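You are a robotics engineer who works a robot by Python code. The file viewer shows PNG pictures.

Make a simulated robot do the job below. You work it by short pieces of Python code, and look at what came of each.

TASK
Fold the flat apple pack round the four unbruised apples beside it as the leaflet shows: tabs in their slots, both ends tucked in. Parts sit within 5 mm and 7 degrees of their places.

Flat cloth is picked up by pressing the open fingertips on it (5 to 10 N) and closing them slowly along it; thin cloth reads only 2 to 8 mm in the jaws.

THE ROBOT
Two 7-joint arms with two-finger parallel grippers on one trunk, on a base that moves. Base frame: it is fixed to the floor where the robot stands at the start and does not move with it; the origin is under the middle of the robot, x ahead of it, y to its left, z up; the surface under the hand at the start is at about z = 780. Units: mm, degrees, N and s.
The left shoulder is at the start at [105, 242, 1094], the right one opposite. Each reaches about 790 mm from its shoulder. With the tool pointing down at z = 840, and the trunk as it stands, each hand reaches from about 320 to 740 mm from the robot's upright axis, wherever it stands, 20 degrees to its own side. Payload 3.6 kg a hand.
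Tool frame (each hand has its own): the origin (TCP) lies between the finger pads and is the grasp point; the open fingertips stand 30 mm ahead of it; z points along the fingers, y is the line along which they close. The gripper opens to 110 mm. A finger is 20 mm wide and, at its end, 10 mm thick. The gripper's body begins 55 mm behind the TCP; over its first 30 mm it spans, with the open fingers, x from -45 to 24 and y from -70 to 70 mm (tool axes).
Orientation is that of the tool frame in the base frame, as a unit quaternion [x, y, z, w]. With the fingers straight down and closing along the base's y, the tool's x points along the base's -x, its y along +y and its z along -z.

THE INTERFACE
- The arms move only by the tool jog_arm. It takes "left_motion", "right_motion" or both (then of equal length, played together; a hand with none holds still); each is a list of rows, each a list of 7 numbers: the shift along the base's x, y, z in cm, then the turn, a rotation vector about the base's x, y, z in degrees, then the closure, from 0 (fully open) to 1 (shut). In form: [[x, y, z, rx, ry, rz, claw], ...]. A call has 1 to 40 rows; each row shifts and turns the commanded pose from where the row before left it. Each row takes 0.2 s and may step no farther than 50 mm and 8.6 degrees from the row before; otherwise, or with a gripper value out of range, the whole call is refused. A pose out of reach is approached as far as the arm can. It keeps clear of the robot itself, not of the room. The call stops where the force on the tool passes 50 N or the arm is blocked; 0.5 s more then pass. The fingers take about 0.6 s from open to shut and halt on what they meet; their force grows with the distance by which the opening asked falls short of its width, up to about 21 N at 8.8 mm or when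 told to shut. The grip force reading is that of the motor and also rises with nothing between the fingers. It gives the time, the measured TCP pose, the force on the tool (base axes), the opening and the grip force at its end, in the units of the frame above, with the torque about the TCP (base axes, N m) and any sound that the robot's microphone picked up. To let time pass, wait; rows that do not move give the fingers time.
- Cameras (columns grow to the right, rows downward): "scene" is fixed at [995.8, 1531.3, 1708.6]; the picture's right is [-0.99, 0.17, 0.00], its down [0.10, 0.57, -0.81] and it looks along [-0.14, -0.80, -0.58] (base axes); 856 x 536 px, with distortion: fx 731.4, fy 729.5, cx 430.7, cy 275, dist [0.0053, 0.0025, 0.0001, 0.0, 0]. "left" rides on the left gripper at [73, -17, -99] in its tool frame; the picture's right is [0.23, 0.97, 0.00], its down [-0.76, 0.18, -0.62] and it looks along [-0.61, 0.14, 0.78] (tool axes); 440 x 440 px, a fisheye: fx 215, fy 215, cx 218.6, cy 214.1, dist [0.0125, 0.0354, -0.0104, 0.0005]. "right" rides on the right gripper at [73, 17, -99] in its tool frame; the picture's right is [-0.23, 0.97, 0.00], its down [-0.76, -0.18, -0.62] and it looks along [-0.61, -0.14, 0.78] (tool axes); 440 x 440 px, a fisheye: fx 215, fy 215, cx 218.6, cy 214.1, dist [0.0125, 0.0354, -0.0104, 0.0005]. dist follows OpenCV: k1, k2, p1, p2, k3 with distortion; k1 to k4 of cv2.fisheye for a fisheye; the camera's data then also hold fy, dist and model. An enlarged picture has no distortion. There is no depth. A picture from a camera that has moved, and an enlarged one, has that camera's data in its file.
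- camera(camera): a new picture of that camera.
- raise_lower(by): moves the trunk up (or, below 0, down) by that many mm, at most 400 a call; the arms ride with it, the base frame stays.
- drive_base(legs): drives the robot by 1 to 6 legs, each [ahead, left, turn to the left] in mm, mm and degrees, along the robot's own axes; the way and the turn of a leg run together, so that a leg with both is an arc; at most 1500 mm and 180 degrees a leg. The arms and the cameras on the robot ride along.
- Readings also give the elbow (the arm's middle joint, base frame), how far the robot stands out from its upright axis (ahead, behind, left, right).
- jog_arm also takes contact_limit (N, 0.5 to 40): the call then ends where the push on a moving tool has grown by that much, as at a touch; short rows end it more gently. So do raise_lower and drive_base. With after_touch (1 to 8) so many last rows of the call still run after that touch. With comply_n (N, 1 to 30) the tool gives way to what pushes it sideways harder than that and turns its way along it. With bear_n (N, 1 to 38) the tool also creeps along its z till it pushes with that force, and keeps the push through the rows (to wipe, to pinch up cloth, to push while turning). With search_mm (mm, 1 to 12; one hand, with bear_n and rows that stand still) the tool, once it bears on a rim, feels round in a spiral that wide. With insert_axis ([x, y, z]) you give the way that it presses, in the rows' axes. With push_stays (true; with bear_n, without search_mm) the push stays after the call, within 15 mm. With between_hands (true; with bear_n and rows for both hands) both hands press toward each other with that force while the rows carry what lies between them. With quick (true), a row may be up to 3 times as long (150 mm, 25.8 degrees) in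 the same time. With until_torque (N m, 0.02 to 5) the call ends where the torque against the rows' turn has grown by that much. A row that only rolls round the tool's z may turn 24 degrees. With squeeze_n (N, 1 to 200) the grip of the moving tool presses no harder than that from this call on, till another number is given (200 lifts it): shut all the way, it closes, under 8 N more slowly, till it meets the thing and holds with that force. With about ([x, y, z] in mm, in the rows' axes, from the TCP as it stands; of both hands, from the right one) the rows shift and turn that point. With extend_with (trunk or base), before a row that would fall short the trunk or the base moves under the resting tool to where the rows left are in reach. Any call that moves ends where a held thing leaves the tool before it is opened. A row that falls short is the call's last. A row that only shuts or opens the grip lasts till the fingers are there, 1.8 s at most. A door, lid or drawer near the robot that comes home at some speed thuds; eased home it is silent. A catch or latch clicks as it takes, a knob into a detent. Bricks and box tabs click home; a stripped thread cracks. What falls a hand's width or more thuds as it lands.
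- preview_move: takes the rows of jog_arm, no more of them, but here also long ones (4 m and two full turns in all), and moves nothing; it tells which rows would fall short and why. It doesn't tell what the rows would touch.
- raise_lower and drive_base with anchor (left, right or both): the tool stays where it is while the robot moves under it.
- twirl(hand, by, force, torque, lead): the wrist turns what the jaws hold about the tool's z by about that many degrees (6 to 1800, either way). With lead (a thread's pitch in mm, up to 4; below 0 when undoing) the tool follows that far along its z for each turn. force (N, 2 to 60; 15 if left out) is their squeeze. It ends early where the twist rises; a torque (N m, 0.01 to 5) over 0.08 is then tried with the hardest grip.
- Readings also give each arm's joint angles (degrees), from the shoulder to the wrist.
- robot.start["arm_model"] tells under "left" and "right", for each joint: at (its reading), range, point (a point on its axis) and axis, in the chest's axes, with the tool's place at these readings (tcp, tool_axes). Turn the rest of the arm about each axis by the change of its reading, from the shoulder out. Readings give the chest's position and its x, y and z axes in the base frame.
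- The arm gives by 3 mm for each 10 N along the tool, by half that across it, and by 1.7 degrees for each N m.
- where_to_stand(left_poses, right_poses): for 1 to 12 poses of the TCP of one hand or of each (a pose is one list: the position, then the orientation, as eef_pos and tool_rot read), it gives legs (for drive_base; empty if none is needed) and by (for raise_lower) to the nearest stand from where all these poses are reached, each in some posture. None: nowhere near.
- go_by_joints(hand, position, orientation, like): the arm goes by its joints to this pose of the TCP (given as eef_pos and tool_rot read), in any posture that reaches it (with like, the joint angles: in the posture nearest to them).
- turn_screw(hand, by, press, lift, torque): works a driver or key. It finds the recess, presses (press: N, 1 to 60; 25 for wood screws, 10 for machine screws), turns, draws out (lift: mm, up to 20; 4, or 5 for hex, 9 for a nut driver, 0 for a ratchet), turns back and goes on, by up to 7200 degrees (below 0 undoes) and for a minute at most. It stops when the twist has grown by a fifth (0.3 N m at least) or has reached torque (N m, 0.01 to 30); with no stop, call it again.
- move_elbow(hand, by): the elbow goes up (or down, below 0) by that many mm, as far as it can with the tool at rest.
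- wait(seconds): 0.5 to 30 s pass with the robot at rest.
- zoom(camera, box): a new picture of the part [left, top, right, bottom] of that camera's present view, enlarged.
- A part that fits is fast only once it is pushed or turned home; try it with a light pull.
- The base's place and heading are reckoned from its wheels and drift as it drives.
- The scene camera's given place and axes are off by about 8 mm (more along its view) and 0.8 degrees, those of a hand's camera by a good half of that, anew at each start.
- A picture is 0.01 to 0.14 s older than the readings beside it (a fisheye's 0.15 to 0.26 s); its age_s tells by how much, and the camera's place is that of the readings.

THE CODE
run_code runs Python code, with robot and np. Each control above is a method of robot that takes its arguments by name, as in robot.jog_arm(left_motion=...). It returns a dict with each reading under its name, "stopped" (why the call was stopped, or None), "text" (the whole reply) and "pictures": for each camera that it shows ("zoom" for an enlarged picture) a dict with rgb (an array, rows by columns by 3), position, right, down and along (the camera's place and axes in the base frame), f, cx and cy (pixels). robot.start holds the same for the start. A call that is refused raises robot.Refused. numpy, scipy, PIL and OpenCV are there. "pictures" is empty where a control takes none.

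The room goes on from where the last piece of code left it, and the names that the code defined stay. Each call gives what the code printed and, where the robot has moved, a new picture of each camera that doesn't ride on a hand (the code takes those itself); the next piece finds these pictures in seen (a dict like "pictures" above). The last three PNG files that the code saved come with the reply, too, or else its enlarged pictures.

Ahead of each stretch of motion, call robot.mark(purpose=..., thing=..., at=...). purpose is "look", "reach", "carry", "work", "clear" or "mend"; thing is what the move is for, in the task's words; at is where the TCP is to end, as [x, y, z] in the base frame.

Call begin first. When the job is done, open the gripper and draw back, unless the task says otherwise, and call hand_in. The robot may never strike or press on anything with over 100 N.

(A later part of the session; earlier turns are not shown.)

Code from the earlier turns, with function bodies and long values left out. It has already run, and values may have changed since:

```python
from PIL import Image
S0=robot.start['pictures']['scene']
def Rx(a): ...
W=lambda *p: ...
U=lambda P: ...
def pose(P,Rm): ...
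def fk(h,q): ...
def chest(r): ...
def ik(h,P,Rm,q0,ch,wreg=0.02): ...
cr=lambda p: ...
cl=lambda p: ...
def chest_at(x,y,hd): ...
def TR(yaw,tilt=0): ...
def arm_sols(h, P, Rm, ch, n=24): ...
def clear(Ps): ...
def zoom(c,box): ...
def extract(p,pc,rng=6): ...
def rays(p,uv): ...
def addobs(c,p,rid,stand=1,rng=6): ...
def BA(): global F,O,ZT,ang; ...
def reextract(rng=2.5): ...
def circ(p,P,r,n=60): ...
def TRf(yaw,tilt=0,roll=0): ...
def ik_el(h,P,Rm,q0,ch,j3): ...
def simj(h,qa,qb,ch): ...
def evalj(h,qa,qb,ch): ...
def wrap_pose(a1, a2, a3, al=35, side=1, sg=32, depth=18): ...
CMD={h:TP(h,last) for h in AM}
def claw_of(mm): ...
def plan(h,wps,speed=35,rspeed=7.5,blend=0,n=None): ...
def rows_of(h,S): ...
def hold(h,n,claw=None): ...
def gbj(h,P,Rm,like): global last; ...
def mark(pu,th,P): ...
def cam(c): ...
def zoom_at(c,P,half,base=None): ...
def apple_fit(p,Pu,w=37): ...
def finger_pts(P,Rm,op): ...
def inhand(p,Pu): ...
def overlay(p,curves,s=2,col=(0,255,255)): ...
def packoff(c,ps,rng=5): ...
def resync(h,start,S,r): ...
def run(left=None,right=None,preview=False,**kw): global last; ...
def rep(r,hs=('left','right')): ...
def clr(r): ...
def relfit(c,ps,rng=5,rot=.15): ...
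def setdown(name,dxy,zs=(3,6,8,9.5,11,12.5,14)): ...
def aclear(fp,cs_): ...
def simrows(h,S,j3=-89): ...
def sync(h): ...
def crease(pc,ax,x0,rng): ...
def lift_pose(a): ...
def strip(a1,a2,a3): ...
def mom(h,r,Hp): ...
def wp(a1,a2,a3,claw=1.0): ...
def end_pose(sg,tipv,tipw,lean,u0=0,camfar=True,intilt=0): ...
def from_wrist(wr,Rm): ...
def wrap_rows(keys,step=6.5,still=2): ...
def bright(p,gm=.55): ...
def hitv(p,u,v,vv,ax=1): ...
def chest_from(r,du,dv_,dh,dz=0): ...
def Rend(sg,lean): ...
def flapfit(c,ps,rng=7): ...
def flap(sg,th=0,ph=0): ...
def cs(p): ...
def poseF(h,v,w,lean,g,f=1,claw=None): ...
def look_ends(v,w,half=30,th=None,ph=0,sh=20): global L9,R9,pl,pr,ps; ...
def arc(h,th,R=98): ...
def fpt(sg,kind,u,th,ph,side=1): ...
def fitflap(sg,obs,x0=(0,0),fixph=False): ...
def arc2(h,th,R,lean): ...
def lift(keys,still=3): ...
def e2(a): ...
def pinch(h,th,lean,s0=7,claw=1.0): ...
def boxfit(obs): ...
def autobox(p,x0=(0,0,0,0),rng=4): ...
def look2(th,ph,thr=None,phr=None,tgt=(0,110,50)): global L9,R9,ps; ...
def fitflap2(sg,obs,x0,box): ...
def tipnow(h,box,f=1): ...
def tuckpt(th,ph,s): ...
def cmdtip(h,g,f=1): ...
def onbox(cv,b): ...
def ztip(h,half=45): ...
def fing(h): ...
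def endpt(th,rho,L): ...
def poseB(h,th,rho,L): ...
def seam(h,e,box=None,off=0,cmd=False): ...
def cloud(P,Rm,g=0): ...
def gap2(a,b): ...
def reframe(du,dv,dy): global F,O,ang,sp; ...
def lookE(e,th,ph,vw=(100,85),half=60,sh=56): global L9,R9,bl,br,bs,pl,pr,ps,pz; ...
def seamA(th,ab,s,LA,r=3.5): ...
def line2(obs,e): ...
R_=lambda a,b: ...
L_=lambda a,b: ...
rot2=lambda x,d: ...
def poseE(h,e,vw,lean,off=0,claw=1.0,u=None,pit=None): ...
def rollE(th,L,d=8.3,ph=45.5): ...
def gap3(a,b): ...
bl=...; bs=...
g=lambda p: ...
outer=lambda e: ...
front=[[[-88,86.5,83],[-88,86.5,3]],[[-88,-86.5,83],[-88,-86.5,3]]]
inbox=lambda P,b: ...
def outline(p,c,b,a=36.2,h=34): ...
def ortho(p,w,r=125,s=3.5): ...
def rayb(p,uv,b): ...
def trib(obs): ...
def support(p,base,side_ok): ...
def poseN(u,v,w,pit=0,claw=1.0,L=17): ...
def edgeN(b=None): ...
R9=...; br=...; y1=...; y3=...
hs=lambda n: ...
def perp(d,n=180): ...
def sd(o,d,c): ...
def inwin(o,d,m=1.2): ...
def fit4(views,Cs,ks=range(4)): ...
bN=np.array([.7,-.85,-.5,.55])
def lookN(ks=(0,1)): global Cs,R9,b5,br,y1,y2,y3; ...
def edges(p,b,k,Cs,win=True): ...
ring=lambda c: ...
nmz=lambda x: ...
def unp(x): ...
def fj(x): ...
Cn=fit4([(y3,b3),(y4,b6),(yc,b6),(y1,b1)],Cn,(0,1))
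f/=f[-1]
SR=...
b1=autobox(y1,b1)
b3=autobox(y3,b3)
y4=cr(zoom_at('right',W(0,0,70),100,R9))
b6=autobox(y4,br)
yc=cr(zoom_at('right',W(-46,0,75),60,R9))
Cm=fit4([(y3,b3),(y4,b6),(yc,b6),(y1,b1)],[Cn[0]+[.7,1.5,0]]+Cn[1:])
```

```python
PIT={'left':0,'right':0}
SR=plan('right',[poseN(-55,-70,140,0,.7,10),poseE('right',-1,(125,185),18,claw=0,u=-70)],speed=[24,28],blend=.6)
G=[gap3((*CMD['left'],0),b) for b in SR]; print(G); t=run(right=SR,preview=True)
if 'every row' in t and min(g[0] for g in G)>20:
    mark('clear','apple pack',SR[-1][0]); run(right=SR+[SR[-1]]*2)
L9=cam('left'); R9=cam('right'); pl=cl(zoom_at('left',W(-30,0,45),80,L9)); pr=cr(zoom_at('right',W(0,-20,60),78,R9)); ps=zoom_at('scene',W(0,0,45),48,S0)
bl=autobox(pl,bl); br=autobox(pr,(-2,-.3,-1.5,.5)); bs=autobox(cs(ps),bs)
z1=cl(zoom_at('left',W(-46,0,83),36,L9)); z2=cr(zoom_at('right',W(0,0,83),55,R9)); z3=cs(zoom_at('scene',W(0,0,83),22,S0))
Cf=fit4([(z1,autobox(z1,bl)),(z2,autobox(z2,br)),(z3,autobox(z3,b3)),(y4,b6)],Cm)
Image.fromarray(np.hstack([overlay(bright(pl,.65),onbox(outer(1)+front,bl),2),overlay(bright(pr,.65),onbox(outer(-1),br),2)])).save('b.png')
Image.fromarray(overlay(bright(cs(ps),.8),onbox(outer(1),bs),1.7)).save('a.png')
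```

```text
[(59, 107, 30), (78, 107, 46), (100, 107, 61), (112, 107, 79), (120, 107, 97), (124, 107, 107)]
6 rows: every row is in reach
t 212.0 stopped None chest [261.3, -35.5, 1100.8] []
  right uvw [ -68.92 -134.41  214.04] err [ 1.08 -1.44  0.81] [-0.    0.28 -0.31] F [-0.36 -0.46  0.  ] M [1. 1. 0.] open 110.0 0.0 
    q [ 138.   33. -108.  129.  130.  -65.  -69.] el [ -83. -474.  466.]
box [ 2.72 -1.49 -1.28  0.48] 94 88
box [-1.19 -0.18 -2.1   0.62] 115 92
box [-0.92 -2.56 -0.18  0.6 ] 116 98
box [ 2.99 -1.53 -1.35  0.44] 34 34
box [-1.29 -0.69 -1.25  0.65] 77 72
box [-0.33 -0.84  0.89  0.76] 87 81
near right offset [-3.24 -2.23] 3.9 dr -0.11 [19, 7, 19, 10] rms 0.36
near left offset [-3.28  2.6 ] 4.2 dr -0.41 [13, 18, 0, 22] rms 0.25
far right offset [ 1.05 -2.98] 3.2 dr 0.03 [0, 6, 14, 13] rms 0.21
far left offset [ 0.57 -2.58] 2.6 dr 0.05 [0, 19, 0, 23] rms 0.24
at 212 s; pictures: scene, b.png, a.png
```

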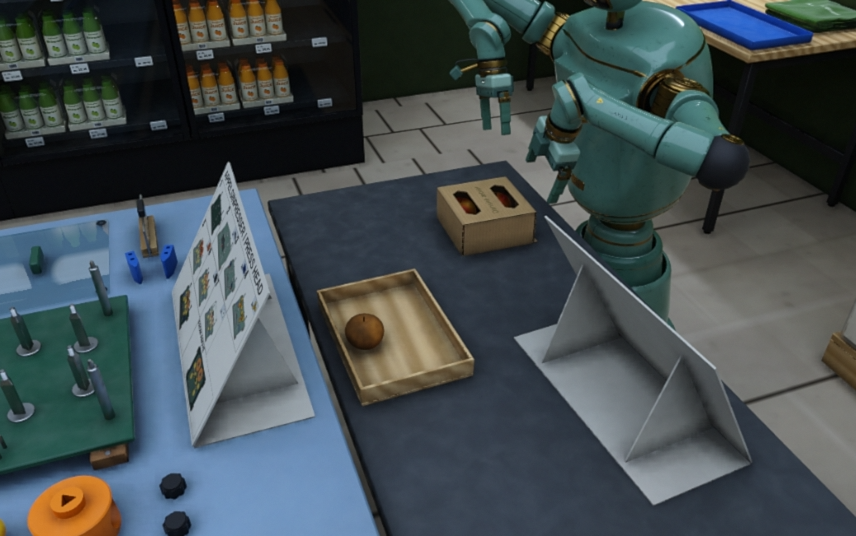

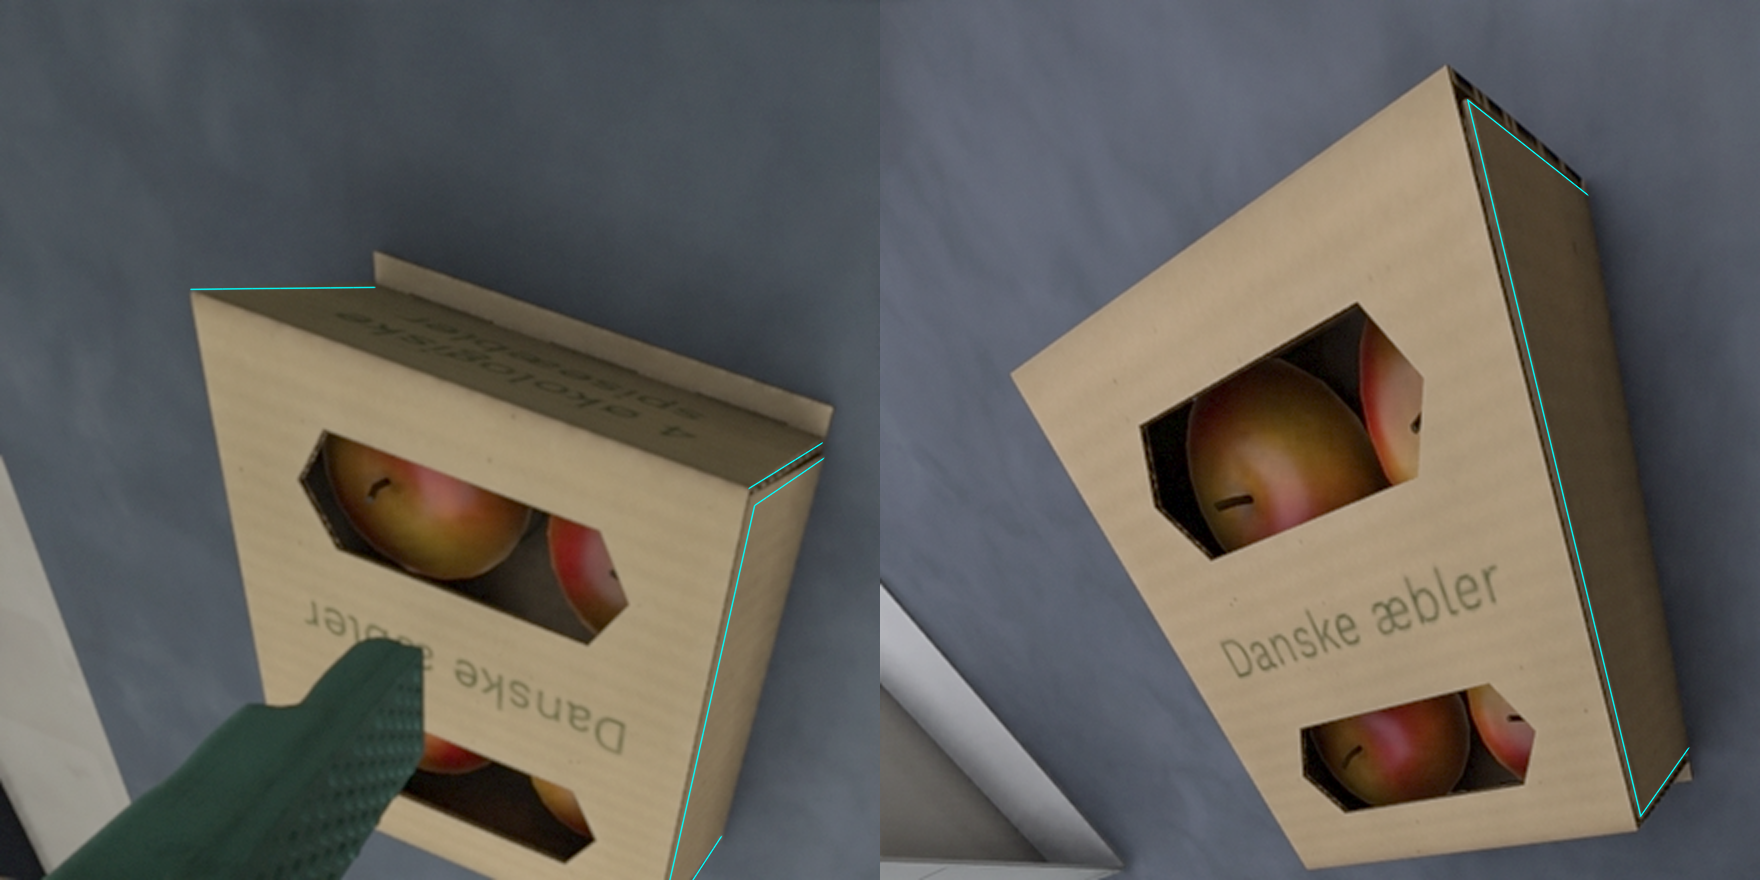

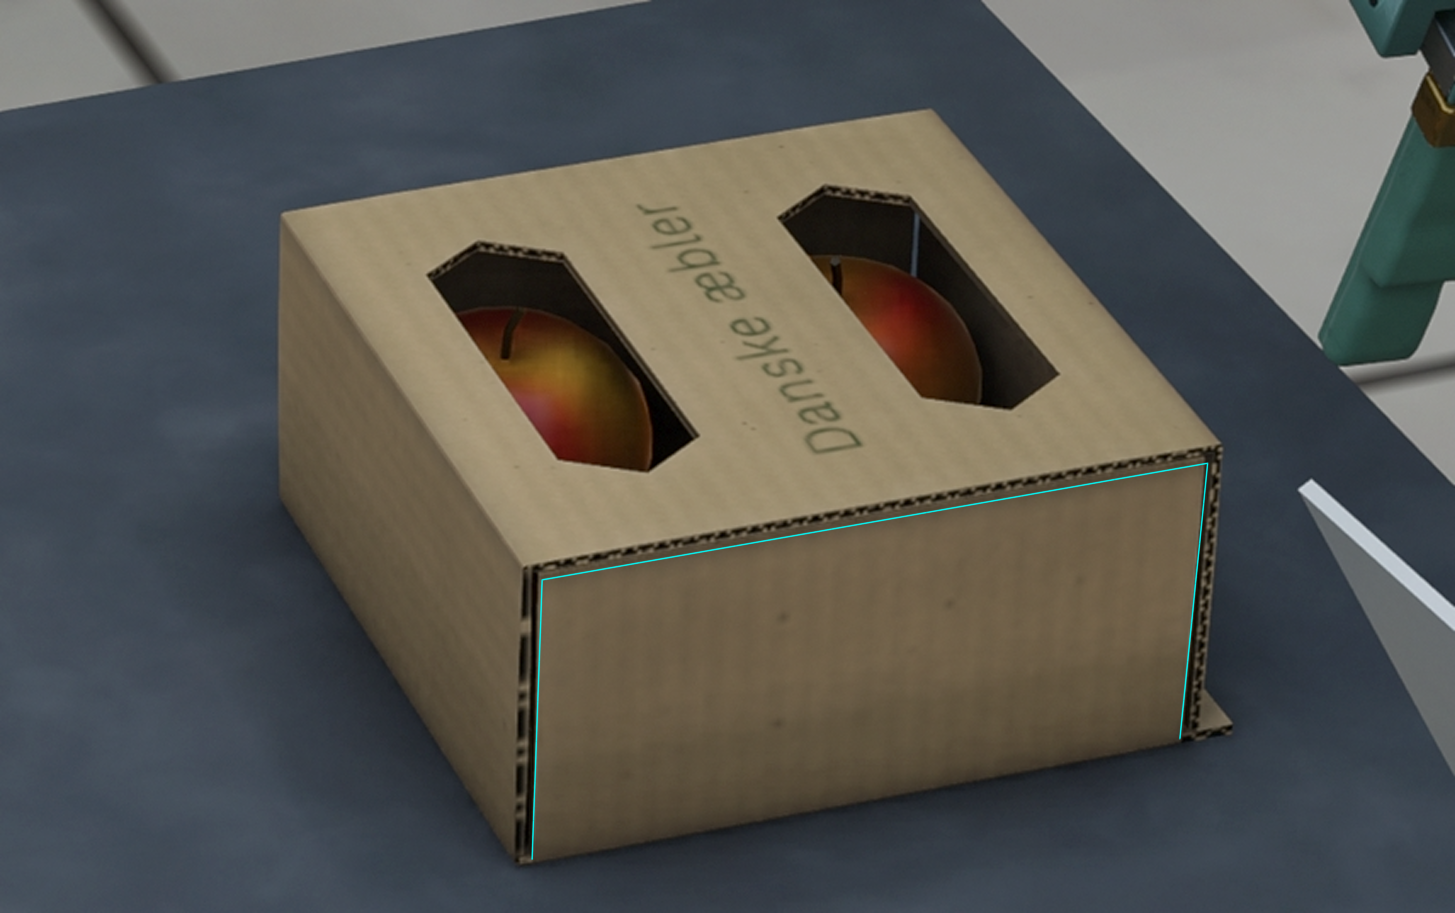

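Request:
hand_in()

```text
Handed in.
```

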